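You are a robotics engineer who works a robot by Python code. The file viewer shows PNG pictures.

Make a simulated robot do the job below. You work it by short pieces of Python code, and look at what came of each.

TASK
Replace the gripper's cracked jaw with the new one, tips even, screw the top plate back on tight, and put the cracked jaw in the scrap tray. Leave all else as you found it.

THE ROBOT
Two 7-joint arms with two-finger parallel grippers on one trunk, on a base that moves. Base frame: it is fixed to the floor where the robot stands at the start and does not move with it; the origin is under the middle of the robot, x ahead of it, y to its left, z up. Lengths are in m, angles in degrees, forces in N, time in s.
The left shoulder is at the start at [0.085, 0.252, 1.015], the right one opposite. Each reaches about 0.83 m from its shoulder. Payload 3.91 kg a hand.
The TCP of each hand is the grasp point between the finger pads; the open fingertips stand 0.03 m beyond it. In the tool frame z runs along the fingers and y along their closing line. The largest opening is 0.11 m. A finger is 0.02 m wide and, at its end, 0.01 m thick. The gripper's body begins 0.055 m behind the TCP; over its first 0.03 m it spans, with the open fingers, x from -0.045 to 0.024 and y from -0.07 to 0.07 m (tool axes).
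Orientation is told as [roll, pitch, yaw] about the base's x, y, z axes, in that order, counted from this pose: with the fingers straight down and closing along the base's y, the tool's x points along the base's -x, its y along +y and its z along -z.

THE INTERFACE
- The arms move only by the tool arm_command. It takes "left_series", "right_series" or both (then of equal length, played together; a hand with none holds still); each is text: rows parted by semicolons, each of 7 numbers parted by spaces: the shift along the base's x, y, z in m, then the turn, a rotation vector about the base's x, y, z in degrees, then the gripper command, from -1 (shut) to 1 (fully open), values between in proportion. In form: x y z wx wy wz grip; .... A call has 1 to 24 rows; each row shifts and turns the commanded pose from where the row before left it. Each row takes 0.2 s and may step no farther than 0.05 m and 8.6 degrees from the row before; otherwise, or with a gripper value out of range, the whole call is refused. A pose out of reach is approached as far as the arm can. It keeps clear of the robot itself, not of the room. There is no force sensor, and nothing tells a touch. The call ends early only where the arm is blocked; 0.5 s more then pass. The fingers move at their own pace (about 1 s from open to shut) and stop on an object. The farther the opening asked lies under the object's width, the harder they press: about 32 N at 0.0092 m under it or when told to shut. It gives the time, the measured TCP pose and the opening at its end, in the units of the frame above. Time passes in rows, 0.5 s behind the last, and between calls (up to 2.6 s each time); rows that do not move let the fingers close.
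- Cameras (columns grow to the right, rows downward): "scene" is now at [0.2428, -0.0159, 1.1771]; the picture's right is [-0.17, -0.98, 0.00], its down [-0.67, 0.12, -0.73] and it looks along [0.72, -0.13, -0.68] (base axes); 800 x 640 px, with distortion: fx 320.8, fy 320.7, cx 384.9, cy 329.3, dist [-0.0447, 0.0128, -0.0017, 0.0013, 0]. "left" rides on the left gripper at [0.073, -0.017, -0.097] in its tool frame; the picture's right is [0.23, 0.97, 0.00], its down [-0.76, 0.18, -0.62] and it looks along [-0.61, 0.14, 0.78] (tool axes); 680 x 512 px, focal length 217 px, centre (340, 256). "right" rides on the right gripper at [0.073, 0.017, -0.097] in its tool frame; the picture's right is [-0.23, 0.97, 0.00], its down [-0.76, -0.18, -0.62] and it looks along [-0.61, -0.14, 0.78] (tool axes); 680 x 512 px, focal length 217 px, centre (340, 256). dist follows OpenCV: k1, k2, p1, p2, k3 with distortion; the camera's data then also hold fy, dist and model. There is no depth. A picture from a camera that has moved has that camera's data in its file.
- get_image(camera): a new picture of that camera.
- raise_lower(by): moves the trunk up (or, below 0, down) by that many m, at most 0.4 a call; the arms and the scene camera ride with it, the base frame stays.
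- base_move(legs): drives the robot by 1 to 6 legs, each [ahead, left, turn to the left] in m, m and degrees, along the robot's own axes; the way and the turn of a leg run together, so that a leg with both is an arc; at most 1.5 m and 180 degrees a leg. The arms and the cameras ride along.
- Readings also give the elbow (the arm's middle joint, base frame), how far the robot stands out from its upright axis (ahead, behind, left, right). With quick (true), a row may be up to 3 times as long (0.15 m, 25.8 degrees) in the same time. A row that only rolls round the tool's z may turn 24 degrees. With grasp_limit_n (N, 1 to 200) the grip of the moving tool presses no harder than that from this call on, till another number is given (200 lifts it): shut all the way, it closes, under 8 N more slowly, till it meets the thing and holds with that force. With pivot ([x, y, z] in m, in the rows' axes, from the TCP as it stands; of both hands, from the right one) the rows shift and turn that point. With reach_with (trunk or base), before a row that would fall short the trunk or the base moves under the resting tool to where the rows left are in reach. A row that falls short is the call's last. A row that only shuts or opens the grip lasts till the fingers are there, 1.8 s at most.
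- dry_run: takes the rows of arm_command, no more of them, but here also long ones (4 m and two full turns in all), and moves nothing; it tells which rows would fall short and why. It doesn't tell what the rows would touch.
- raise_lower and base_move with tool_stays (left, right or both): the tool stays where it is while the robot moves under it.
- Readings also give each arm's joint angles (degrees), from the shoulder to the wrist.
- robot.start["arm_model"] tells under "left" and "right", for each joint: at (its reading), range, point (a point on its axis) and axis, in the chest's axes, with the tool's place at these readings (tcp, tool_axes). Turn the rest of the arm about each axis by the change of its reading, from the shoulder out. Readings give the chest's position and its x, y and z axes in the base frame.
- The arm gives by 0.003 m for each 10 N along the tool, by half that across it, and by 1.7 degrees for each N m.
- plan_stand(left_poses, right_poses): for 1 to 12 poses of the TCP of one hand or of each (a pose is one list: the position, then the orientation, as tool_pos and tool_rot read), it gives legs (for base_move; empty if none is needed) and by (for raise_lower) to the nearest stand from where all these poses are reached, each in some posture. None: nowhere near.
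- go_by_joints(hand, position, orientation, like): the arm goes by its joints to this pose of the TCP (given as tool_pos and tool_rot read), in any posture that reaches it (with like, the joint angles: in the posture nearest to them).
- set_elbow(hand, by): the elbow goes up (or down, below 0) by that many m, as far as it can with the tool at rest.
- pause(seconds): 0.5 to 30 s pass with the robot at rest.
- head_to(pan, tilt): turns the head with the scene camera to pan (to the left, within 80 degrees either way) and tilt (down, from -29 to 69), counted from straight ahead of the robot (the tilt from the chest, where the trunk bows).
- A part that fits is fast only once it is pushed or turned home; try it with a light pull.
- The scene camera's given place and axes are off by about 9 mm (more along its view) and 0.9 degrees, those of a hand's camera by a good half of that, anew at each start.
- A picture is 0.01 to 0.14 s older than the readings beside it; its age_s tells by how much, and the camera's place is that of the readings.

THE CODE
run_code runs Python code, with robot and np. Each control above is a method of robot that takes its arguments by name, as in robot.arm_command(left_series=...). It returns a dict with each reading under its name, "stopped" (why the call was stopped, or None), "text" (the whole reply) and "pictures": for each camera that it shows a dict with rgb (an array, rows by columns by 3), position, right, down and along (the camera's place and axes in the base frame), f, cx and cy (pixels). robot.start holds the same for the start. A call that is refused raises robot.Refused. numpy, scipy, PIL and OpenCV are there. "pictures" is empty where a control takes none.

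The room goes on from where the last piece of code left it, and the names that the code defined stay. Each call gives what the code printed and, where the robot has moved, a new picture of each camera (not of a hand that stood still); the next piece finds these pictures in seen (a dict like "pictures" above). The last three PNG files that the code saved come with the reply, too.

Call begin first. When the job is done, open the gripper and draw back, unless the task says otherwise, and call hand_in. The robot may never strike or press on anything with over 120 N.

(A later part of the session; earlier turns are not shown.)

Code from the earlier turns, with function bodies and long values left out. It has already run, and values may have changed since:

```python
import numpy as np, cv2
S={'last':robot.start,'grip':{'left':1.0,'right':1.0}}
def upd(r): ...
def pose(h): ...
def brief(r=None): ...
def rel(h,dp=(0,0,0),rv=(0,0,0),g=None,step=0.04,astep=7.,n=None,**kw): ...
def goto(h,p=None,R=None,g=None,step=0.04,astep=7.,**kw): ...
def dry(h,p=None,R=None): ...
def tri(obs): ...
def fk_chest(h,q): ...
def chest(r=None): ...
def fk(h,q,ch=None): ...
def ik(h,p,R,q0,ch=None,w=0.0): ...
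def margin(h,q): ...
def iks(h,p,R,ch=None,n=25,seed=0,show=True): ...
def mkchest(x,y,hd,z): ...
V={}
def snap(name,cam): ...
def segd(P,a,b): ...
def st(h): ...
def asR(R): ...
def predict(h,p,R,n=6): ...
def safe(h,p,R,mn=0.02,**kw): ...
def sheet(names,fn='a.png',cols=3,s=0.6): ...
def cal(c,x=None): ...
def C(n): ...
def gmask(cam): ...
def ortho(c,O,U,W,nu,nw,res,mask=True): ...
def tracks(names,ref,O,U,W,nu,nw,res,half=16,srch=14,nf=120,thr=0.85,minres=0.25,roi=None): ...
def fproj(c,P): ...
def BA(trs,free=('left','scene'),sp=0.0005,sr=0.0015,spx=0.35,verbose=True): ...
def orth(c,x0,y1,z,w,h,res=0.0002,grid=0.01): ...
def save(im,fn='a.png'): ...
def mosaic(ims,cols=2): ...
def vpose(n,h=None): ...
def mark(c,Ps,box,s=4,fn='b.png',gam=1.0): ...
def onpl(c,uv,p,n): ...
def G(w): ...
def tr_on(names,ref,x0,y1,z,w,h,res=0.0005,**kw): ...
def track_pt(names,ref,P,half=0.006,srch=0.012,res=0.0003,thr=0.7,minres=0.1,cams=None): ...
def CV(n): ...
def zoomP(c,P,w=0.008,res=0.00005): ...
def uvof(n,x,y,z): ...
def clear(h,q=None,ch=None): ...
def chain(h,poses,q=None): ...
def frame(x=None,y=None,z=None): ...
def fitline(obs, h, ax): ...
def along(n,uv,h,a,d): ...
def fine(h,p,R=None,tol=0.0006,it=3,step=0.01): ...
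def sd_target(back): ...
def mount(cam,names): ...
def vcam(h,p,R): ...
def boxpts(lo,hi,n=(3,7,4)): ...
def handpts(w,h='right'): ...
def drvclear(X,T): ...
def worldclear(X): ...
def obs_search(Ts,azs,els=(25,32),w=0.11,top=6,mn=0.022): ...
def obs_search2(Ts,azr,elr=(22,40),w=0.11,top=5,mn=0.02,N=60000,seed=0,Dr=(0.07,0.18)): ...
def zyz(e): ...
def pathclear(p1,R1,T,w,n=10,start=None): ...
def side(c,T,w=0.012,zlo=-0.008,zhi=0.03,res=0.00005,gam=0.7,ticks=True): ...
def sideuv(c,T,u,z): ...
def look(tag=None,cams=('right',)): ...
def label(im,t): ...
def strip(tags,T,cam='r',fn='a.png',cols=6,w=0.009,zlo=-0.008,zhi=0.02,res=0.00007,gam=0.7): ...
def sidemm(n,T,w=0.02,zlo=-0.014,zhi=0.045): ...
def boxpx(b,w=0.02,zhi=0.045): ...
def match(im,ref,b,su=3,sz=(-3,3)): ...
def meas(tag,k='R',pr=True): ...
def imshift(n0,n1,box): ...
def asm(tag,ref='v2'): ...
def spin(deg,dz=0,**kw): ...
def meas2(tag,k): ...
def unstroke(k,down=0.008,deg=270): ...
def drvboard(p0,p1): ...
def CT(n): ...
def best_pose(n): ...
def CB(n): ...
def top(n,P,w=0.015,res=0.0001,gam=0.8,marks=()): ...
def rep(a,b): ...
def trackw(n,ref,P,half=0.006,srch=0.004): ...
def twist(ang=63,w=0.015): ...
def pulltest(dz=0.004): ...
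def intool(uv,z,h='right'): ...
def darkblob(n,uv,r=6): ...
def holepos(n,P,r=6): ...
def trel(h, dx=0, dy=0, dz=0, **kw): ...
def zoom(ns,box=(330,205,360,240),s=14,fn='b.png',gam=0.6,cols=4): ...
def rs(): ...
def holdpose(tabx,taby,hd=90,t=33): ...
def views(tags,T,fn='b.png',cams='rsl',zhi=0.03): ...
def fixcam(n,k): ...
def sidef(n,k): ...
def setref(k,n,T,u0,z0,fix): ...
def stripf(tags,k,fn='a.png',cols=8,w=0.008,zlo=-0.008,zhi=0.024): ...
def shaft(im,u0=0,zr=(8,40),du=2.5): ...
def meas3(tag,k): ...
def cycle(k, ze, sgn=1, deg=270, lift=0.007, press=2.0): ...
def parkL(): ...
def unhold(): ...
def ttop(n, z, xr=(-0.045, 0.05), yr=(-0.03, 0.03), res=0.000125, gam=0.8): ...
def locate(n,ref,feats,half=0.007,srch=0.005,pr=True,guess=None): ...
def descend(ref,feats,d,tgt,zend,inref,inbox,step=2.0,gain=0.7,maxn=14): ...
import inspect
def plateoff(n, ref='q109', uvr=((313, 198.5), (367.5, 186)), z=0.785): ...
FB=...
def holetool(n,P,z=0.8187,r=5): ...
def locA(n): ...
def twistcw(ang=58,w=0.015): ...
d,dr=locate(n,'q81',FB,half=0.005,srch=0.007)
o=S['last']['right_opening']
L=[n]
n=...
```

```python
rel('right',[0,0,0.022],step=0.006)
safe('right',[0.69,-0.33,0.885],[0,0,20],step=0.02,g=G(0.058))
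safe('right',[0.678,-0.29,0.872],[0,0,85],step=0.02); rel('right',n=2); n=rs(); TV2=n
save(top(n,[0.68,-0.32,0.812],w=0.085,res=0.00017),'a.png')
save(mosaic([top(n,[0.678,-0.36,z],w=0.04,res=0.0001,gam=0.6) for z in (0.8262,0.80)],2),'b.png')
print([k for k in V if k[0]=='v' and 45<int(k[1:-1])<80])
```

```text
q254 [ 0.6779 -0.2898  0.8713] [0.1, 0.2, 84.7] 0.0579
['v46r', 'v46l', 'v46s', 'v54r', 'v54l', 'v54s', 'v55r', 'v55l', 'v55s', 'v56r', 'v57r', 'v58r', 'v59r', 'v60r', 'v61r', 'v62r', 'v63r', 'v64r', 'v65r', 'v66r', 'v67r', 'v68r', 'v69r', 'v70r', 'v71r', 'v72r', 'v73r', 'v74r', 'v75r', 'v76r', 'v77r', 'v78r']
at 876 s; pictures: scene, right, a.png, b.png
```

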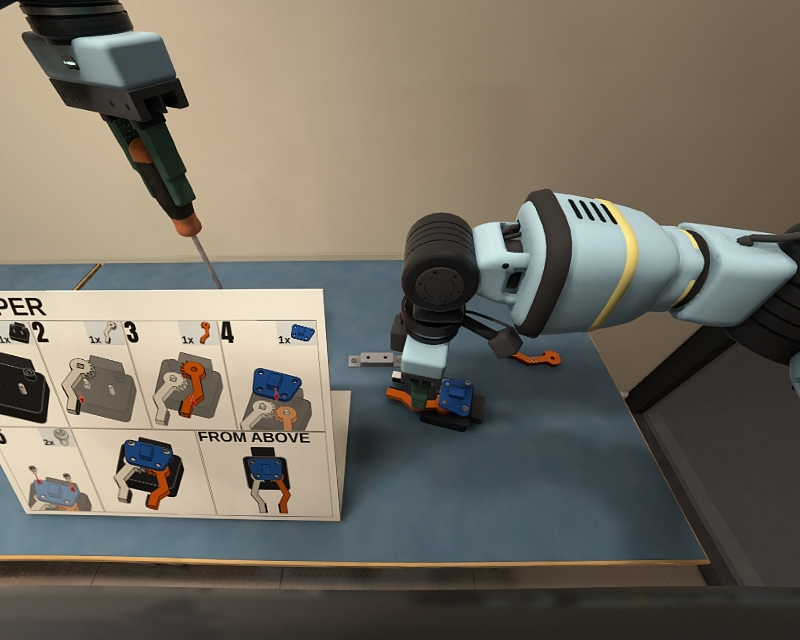

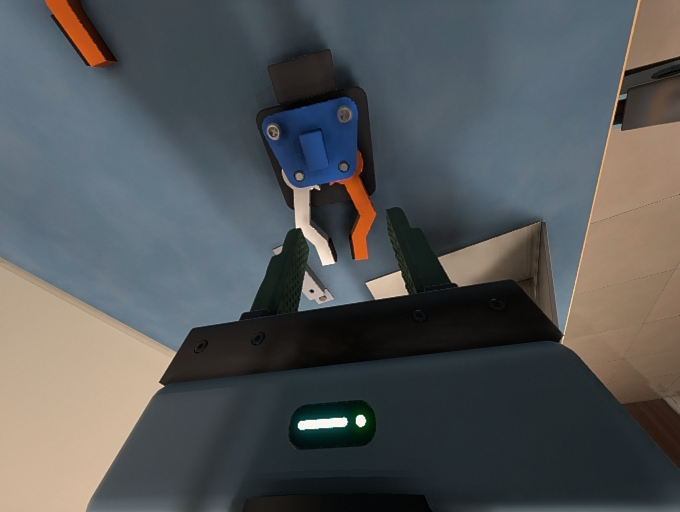

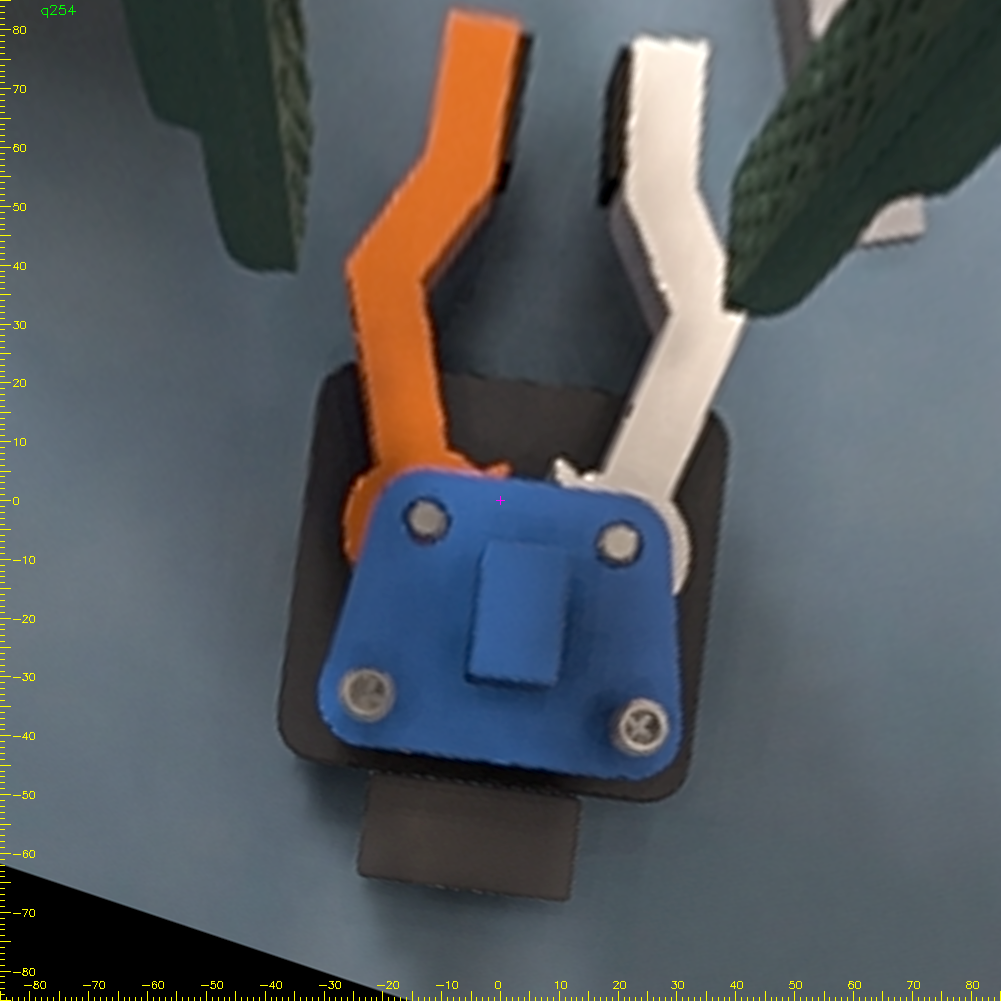

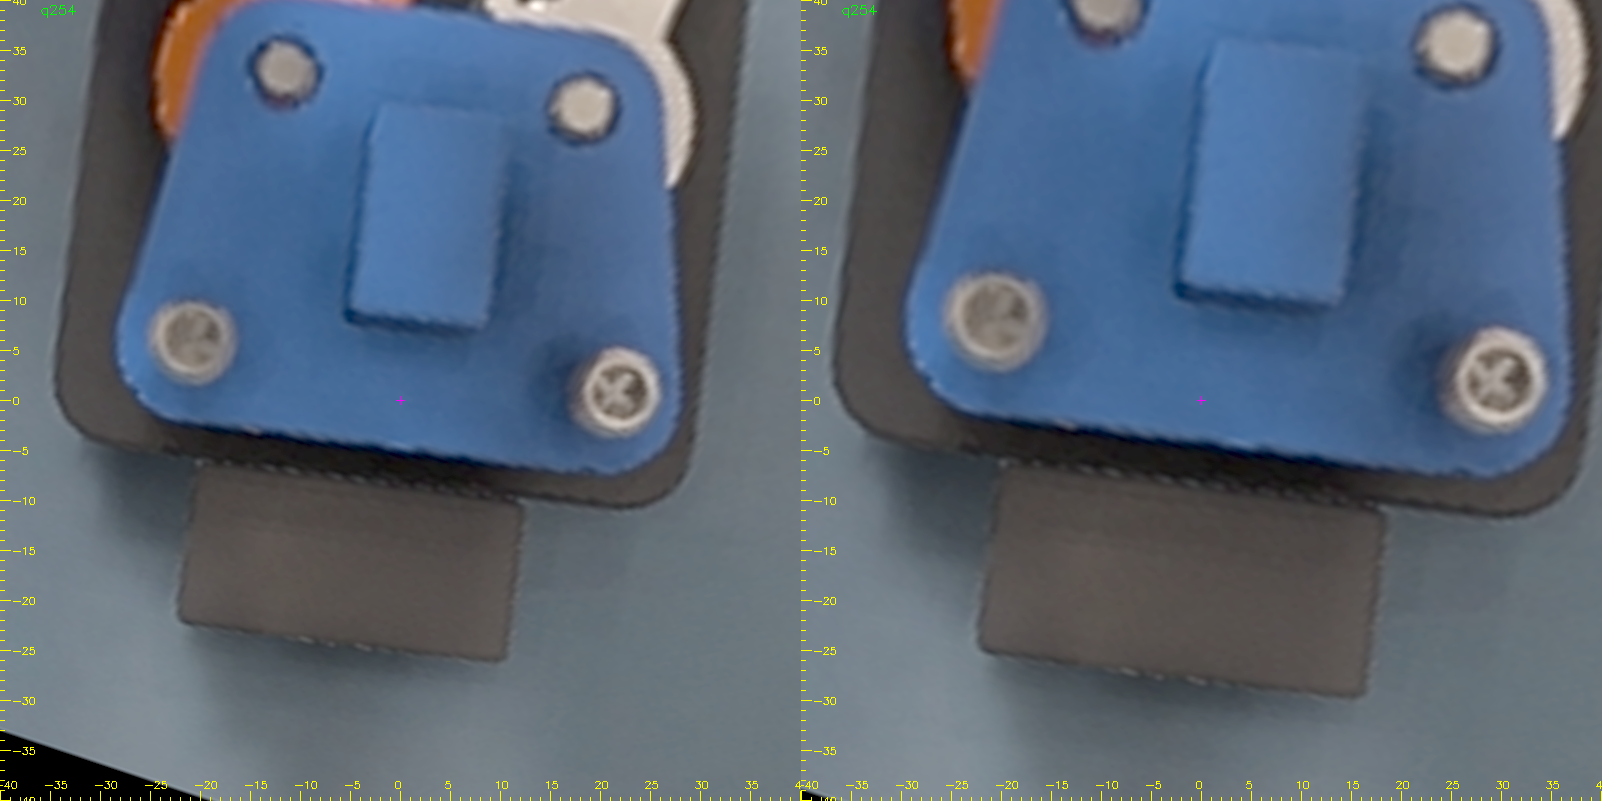

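```python
HP=holdpose(0.6771,-0.368,hd=83.1); pre=HP[0]-0.05*HP[1][:,2]
rel('right',[0,-0.06,0.03],step=0.03)
ok=safe('right',pre+[0,-0.02,0.06],HP[1],step=0.025)
ok=ok and safe('right',pre,HP[1],step=0.015); rel('right',n=1)
goto('right',HP[0]-0.013*HP[1][:,2],HP[1],step=0.008); n=rs()
zoom(['r64',n],(270,130,420,260),6,gam=0.6,cols=2)
```

```text
SKIP [ 0.66791766 -0.46387874  0.89761576] [[ 0.06543121  0.99275734  0.10075523]
 [ 0.5406944  -0.12013684  0.83259636]
 [ 0.83867057  0.         -0.54463904]] 0.131 44.9 right hand would fall short: row 1 (row 1: joint 4 at its end (1 is at the shoulder); short by 0.054 m and 83.0 degrees; another posture of the arm reaches the last pose; with reach_with the robot looks for a place from which the 
q255 [ 0.6696 -0.4128  0.8186] [0.0, 57.0, -96.6] 0.0579
at 883 s; pictures: scene, right, b.png
```

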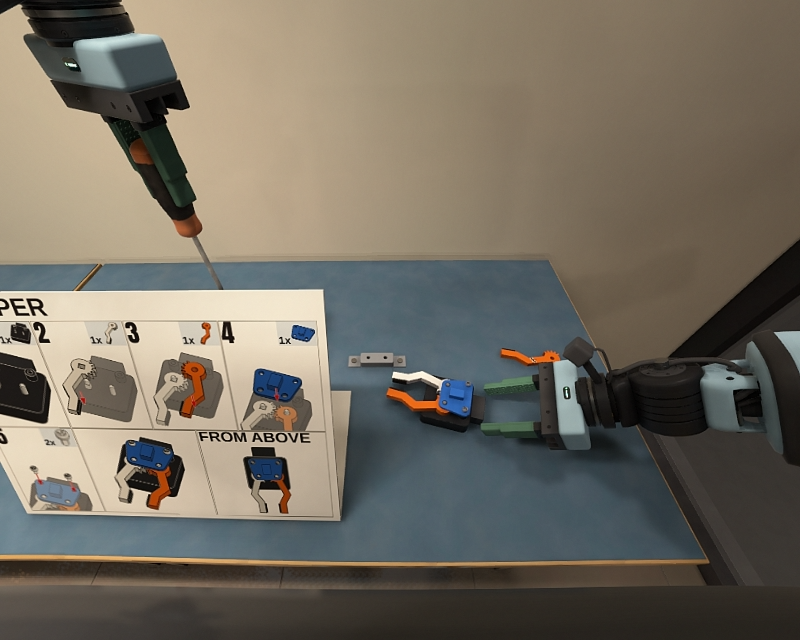

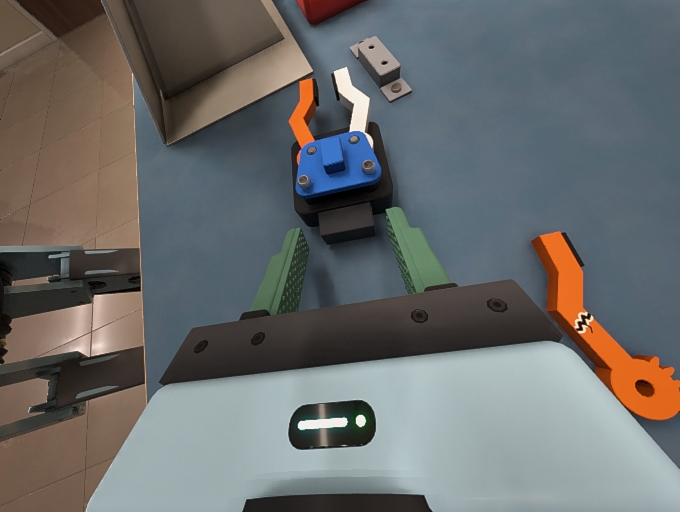

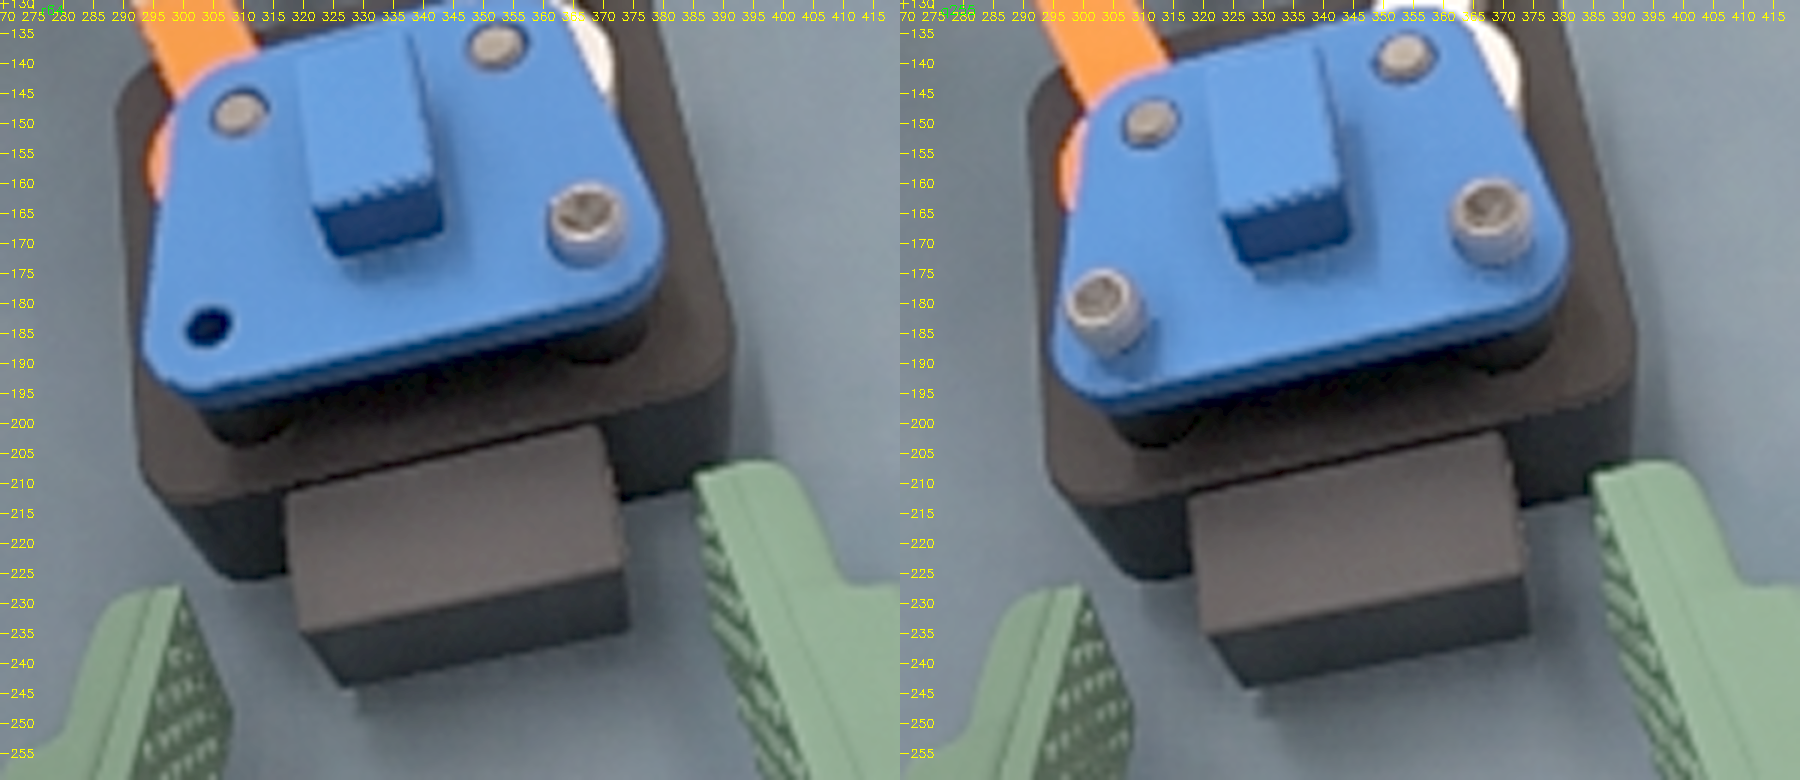

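```python
brief(); st('right'); print(clear('right'))
for k in ['r64','r66','q211']: print(k,V[k]['rd']['right_joint angles'],V[k]['rd']['right_elbow'])
snap('s5','scene'); print('asm',imshift('sB','s5',(385,368,440,415)),'jaw',imshift('s3','s5',(498,345,535,366)))
print(S['last']['text'][:900])
```

```text
left [0.7187, -0.0011, 1.1198] [-0.1, -0.1, -19.7] open 0.0289 q [146.0, 38.1, -90.5, 84.4, 109.1, -106.7, 21.0] elb [0.4767, 0.1685, 1.2133]
right [0.6684, -0.4134, 0.8186] [0.0, 57.0, -96.6] open 0.0579 q [134.9, 58.9, -141.8, 121.7, 6.8, 9.3, -118.9] elb [0.5528, -0.7911, 1.1117]
stopped: None | t 883.2 | base [0.2196, -0.3091, 8.6] chest [0.2749, -0.3012, 1.0995] travel [-0.352, 0.162]
right [0.6684, -0.4134, 0.8186] [0.0, 57.0, -96.6] 0.0579 q [134.9, 58.9, -141.8, 121.7, 6.8, 9.3, -118.9] elb [0.5528, -0.7911, 1.1117] {'up': 0.401, 'fore': 0.32, 'wr': 0.28, 'body': 0.246, 'fing': 0.197, 'cam': 0.257, 'tab': 0.073}
{'up': np.float64(0.401), 'fore': np.float64(0.32), 'wr': np.float64(0.28), 'body': np.float64(0.246), 'fing': np.float64(0.197), 'cam': np.float64(0.257), 'tab': np.float64(0.073)}
r64 [89.8, 66.5, -84.1, 116.7, 118.7, -32.6, 117.8] [0.5082, -0.8157, 1.0082]
r66 [89.7, 64.6, -84.6, 115.8, 117.1, -31.7, 119.1] [0.5179, -0.8111, 1.0031]
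q211 [97.2, 72.4, -89.5, 118.2, 126.4, -35.0, 112.1] [0.4937, -0.8353, 1.0338]
asm [0.22 0.65] jaw [-0.47  0.16]
clock: 883.2
left_tool_pos: [0.7187, -0.0011, 1.1198]
left_tool_rot: [-0.1, -0.1, -19.7]
left_opening: 0.0289
left_joint angles: [146.0, 38.1, -90.5, 84.4, 109.1, -106.7, 21.0]
left_elbow: [0.4767, 0.1685, 1.2133]
right_tool_pos: [0.6684, -0.4134, 0.8186]
right_tool_rot: [0.0, 57.0, -96.6]
right_opening: 0.0579
right_joint angles: [134.9, 58.9, -141.8, 121.7, 6.8, 9.3, -118.9]
right_elbow: [0.5528, -0.7911, 1.1117]
right joints allow a turn about the tool's z of: [310.0, -120.0]
trunk travel left (down, up): [-0.352, 0.162]
robot x, y, heading: [0.2196, -0.3091, 8.6]
stands out: [0.59, 0.305, 0.502, 0.607]
chest position: [0.2749, -0.3012, 1.0995]
chest axes: [[0.8527, 0.1252, -0.5071], [-0.1453, 0.9894, -0.0001], [0.5017, 0.0737, 0.8619]]
head pan, tilt: [0.0, 49.9]
at 883 s; pictures: none, as the robot has not moved
```

```python
p,R=pose('right'); rel('right',-R[:,2]*0.04,step=0.01)
assert safe('right',[0.68,-0.45,0.93],HP[1],step=0.02)
st('right')
assert safe('right',[0.68,-0.42,0.93],[0,0,140],step=0.02); st('right')
assert safe('right',[0.68,-0.42,0.93],[0,0,70],step=0.02); st('right')
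assert safe('right',[0.68,-0.42,0.93],[0,0,0],step=0.02); st('right')
```

```text
right [0.6789, -0.4484, 0.9303] [0.1, 56.8, -96.7] 0.0579 q [161.1, 70.8, -145.9, 127.1, -34.2, 24.9, -67.6] elb [0.4831, -0.8369, 1.1439] {'up': 0.398, 'fore': 0.359, 'wr': 0.313, 'body': 0.287, 'fing': 0.226, 'cam': 0.29, 'tab': 0.185}
right [0.6817, -0.4218, 0.931] [0.0, 0.1, 139.8] 0.0579 q [147.9, 41.5, -115.3, 119.4, -75.5, 75.0, 120.0] elb [0.601, -0.7106, 1.1952] {'up': 0.397, 'fore': 0.188, 'wr': 0.196, 'body': 0.167, 'fing': 0.205, 'cam': 0.286, 'tab': 0.216}
SKIP [0.68, -0.42, 0.93] [0, 0, 70] 0.173 9.5 right hand would fall short: row 1 (row 1: joint 1, 7 at its end (1 is at the shoulder); short by 0.002 m and 6.0 degrees; another posture of the arm reaches the last pose; with reach_with the robot looks for a place from which th
Traceback (most recent call last):
  File "code149", line 5, in <module>
    assert safe('right',[0.68,-0.42,0.93],[0,0,70],step=0.02); st('right')
           ~~~~^^^^^^^^^^^^^^^^^^^^^^^^^^^^^^^^^^^^^^^^^^^^^^
AssertionError
at 890 s; pictures: scene, right
```

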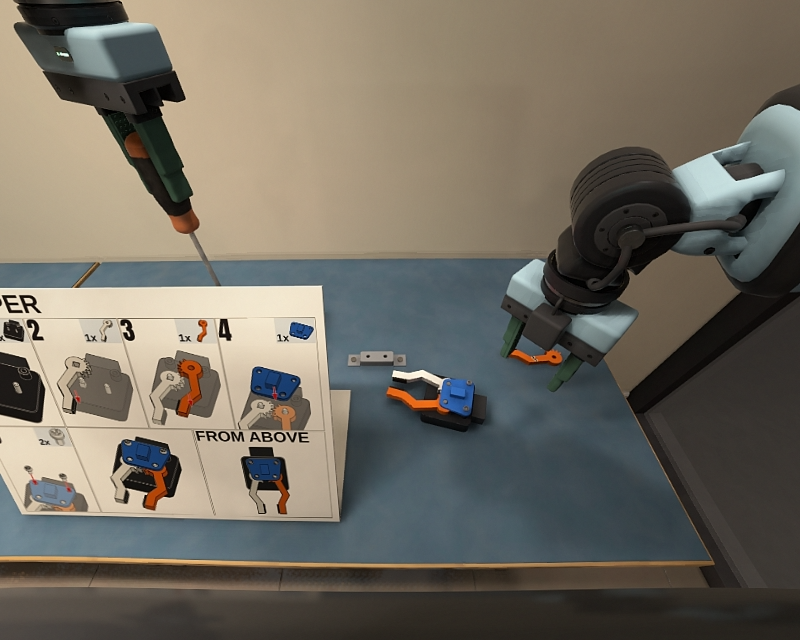

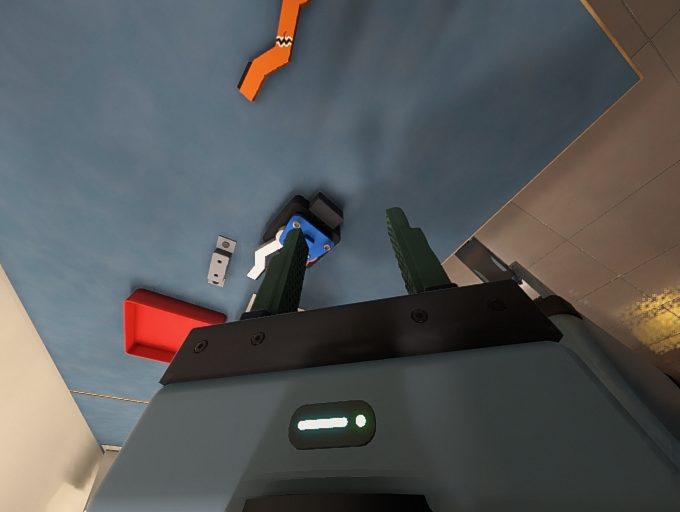

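```python
assert safe('right',[0.68,-0.58,0.98],[0,0,140],step=0.03); st('right')
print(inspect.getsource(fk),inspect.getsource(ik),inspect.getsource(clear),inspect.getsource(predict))
```

```text
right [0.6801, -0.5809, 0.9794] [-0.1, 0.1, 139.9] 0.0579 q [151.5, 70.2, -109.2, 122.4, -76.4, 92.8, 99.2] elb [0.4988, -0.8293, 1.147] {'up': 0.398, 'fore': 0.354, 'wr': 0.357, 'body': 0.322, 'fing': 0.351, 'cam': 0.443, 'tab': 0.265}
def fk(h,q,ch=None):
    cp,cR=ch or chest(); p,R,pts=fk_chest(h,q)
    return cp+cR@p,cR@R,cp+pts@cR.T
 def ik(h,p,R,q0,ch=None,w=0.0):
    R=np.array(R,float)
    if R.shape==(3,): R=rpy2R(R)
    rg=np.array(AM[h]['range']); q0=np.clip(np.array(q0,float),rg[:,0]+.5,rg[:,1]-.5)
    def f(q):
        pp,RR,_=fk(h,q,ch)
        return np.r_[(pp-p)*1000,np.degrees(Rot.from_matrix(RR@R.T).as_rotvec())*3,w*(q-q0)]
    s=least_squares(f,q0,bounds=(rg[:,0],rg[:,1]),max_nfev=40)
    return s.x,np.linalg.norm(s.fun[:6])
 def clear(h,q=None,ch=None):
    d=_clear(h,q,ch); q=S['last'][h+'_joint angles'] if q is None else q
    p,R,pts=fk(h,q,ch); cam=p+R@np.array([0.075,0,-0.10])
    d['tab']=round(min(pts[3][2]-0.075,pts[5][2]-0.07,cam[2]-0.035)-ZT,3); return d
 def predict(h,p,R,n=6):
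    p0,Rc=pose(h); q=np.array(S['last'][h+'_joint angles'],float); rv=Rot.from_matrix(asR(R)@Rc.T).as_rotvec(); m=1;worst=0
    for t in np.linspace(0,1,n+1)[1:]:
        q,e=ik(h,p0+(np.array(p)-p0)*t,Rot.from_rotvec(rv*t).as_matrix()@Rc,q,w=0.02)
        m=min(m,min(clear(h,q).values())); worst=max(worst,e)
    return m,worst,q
at 892 s; pictures: scene, right
```

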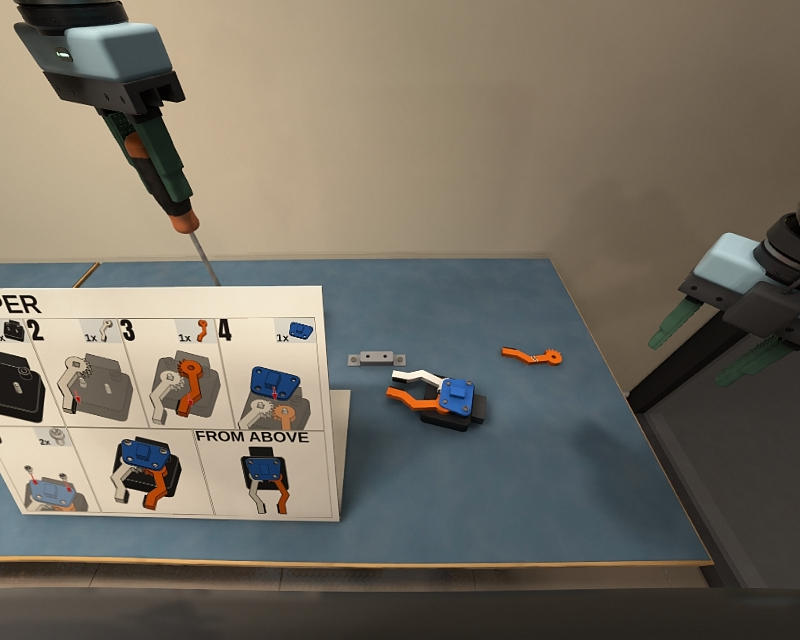

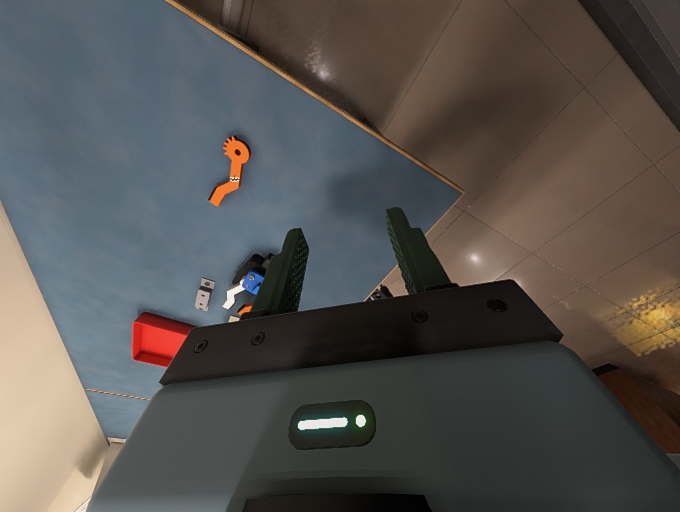

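```python
qa=np.array(S['last']['right_joint angles'],float)
best=None
for pe in ([0.68,-0.58,0.98],[0.70,-0.52,1.0]):
    qb,e=ik('right',np.array(pe),[0,0,0],[125,60,-90,118,100,-90,80],w=0.02); print(qb.round(1),round(e,2))
    rows=[(fk('right',qa+(qb-qa)*t)[0].round(3),min(clear('right',qa+(qb-qa)*t).values())) for t in np.linspace(0,1,9)]
    print(rows)
    if best is None and min(r[1] for r in rows)>0.08: best=(pe,qb)
if best:
    try:
        upd(robot.go_by_joints(hand='right',position=list(best[0]),orientation=[0,0,0],like=[float(x) for x in best[1]])); st('right'); print(S['last']['stopped'])
    except robot.Refused as ex: print('refused',ex)
```

```text
[ 131.6   70.9  -85.9  122.2  100.6 -100.    60.8] 0.0
[(array([ 0.68 , -0.581,  0.979]), np.float64(0.265)), (array([ 0.662, -0.477,  1.01 ]), np.float64(0.238)), (array([ 0.67 , -0.409,  1.086]), np.float64(0.203)), (array([ 0.716, -0.392,  1.161]), np.float64(0.192)), (array([ 0.783, -0.42 ,  1.191]), np.float64(0.243)), (array([ 0.835, -0.469,  1.157]), np.float64(0.27)), (array([ 0.836, -0.516,  1.082]), np.float64(0.251)), (array([ 0.777, -0.55 ,  1.009]), np.float64(0.242)), (array([ 0.68, -0.58,  0.98]), np.float64(0.257))]
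[ 133.4   59.2  -85.8  117.   102.7 -100.4   67.5] 0.0
[(array([ 0.68 , -0.581,  0.979]), np.float64(0.265)), (array([ 0.664, -0.471,  1.013]), np.float64(0.233)), (array([ 0.672, -0.396,  1.09 ]), np.float64(0.192)), (array([ 0.718, -0.37 ,  1.168]), np.float64(0.178)), (array([ 0.786, -0.386,  1.201]), np.float64(0.228)), (array([ 0.841, -0.423,  1.171]), np.float64(0.272)), (array([ 0.847, -0.46 ,  1.098]), np.float64(0.269)), (array([ 0.792, -0.49 ,  1.027]), np.float64(0.262)), (array([ 0.7 , -0.52,  1.  ]), np.float64(0.272))]
right [0.6801, -0.5796, 0.9811] [0.0, -0.1, 0.0] 0.0579 q [130.4, 70.7, -83.8, 122.2, 100.6, -101.0, 61.0] elb [0.5065, -0.8266, 1.1055] {'up': 0.396, 'fore': 0.352, 'wr': 0.355, 'body': 0.328, 'fing': 0.331, 'cam': 0.357, 'tab': 0.252}
None
at 898 s; pictures: scene, right
```

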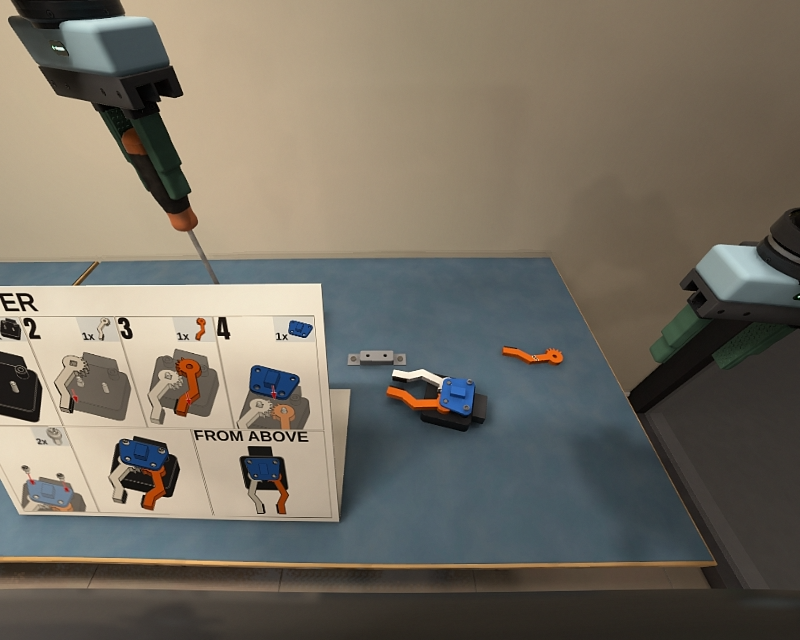

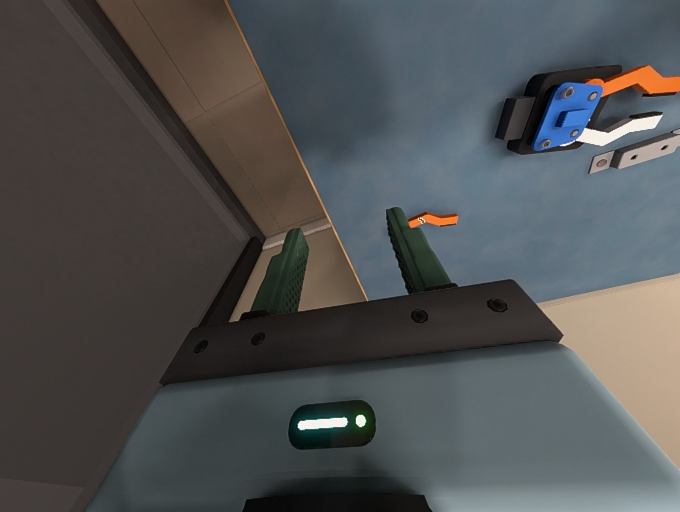

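```python
assert safe('right',[0.68,-0.46,0.93],[0,0,0],step=0.03)
assert safe('right',pre+[0,-0.02,0.06],HP[1],step=0.025); st('right')
assert safe('right',pre,HP[1],step=0.015); rel('right',n=1)
assert safe('right',HP[0]-0.013*HP[1][:,2],HP[1],step=0.008); n=rs(); st('right')
print(imshift('r64',n,(315,200,378,245)),imshift('r64',n,(300,130,360,172)))
```

```text
right [0.6653, -0.4624, 0.8975] [0.5, 56.8, -96.7] 0.0579 q [95.5, 79.9, -82.3, 126.9, 119.5, -33.1, 126.7] elb [0.4558, -0.8528, 1.065] {'up': 0.404, 'fore': 0.369, 'wr': 0.323, 'body': 0.296, 'fing': 0.236, 'cam': 0.301, 'tab': 0.153}
q256 [ 0.6729 -0.4139  0.8166] [-0.3, 57.0, -97.1] 0.0579
right [0.673, -0.4143, 0.8169] [-0.3, 57.0, -97.1] 0.0579 q [90.9, 68.4, -87.7, 121.4, 108.3, -24.5, 130.9] elb [0.5023, -0.822, 1.0122] {'up': 0.399, 'fore': 0.32, 'wr': 0.28, 'body': 0.246, 'fing': 0.197, 'cam': 0.257, 'tab': 0.071}
[-3.71  0.48] [-3.38  1.57]
at 906 s; pictures: scene, right
```

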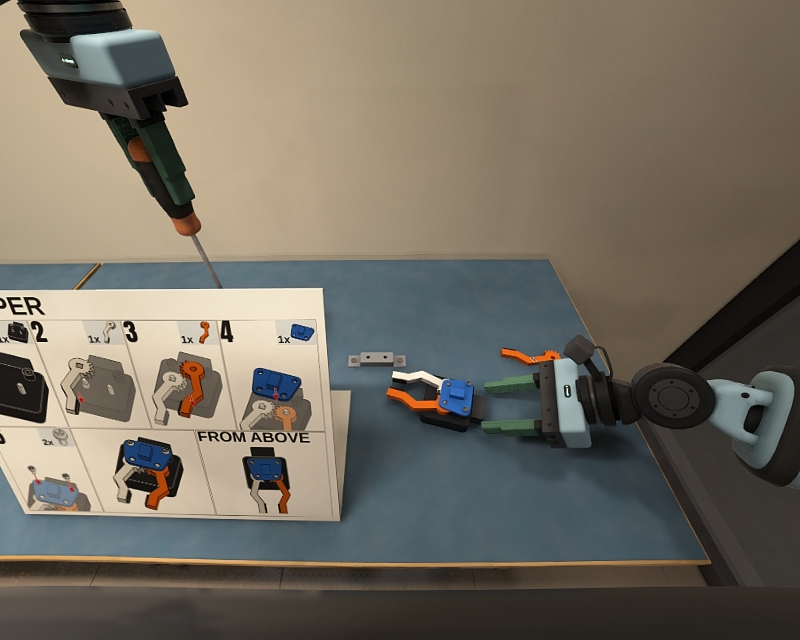

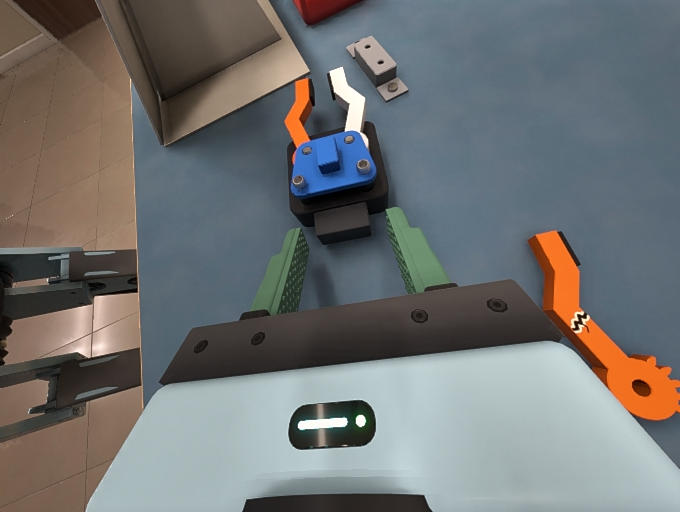

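```python
goto('right',HP[0],HP[1],step=0.005); n=rs()
def holdoff(n,ref='r65'):
    pr,Rr=best_pose(ref); cr=CB(ref)
    F=[((304,167),0.8187),((355,154),0.8187),((331,185),0.823),((322,235),0.80),((368,222),0.80)]
    # shift the prior by the known 6.9 deg turn of the assembly
    s1=imshift(ref,n,(318,165,352,195)); s2=imshift(ref,n,(318,215,382,250)); print('knob',s1,'tab',s2); return s1,s2
s1,s2=holdoff(n)
zoom(['r65',n],(270,140,420,270),6,gam=0.6,cols=2)
```

```text
q257 [ 0.6725 -0.3999  0.811 ] [-0.5, 57.0, -97.2] 0.0579
knob [2.75 2.52] tab [2.49 2.85]
at 907 s; pictures: scene, right, b.png
```

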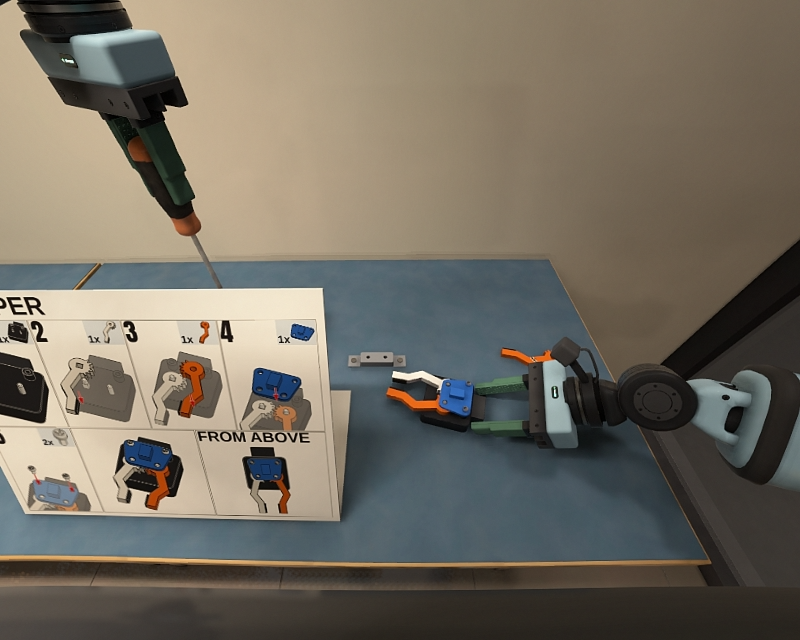

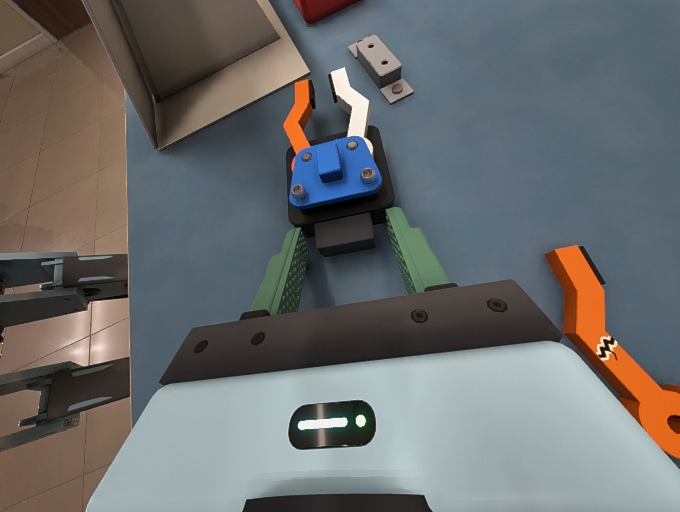

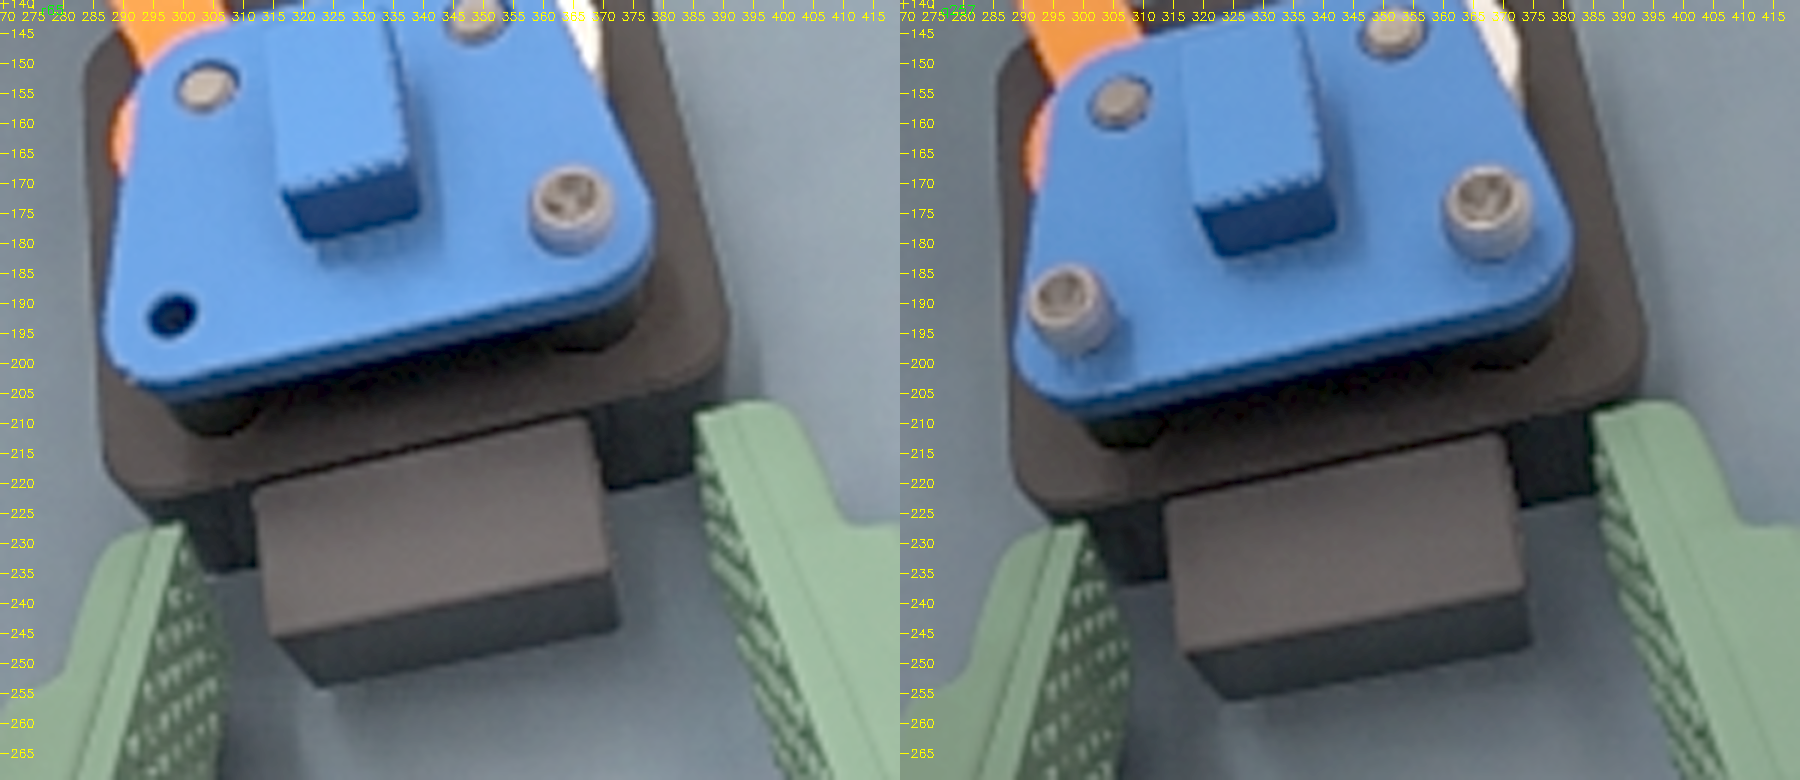

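```python
rel('right',[-0.0002,-0.0015,-0.0003]); n=rs(); holdoff(n)
rel('right',g=-1,n=1,grasp_limit_n=200); rel('right',n=3); n=rs(); holdoff(n,'r66'); HV=n
save(mosaic([top(n,[0.678,-0.356,0.8262],w=0.035,res=0.0001,gam=0.7)],1),'a.png')
zoom(['r66',n],(270,140,420,270),6,gam=0.6,cols=2)
for k in ['v54','v55','v56','v57','v58','v59','v60']: print(k,V[k+'r']['rd']['left_tool_pos'],V[k+'r']['rd']['left_tool_rot'],V[k+'r']['rd']['left_joint angles'])
```

```text
q258 [ 0.6728 -0.4019  0.8106] [-0.4, 57.0, -97.2] 0.0579
knob [3.09 0.34] tab [2.66 0.72]
q259 [ 0.6727 -0.4018  0.8105] [-0.5, 57.0, -97.3] 0.0394
knob [0.75 1.76] tab [0.21 1.76]
v54 [0.6998, -0.3593, 1.0132] [-0.1, -0.2, 160.4] [133.4, -8.3, -85.7, 71.1, 101.4, -96.5, -127.5]
v55 [0.7028, -0.3575, 1.0031] [-0.1, -0.2, 160.3] [132.3, -7.9, -86.3, 71.6, 100.6, -95.8, -127.6]
v56 [0.7026, -0.359, 0.9985] [-0.1, -0.2, 160.3] [131.8, -7.9, -86.5, 71.9, 100.2, -95.4, -127.4]
v57 [0.7028, -0.3578, 0.9965] [0.0, -0.2, 160.3] [131.7, -7.8, -86.6, 72.0, 100.1, -95.3, -127.4]
v58 [0.7042, -0.3564, 0.9969] [0.3, 0.1, 160.4] [133.1, -7.5, -87.5, 72.3, 101.6, -94.3, -127.5]
v59 [0.7021, -0.3564, 0.9952] [0.1, -0.2, -154.9] [134.3, -7.4, -89.2, 72.5, 103.3, -92.9, -82.9]
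v60 [0.7013, -0.3579, 0.9956] [0.1, 0.0, -109.8] [136.3, -7.5, -92.9, 72.7, 106.4, -90.0, -38.2]
at 909 s; pictures: scene, right, a.png, b.png
```

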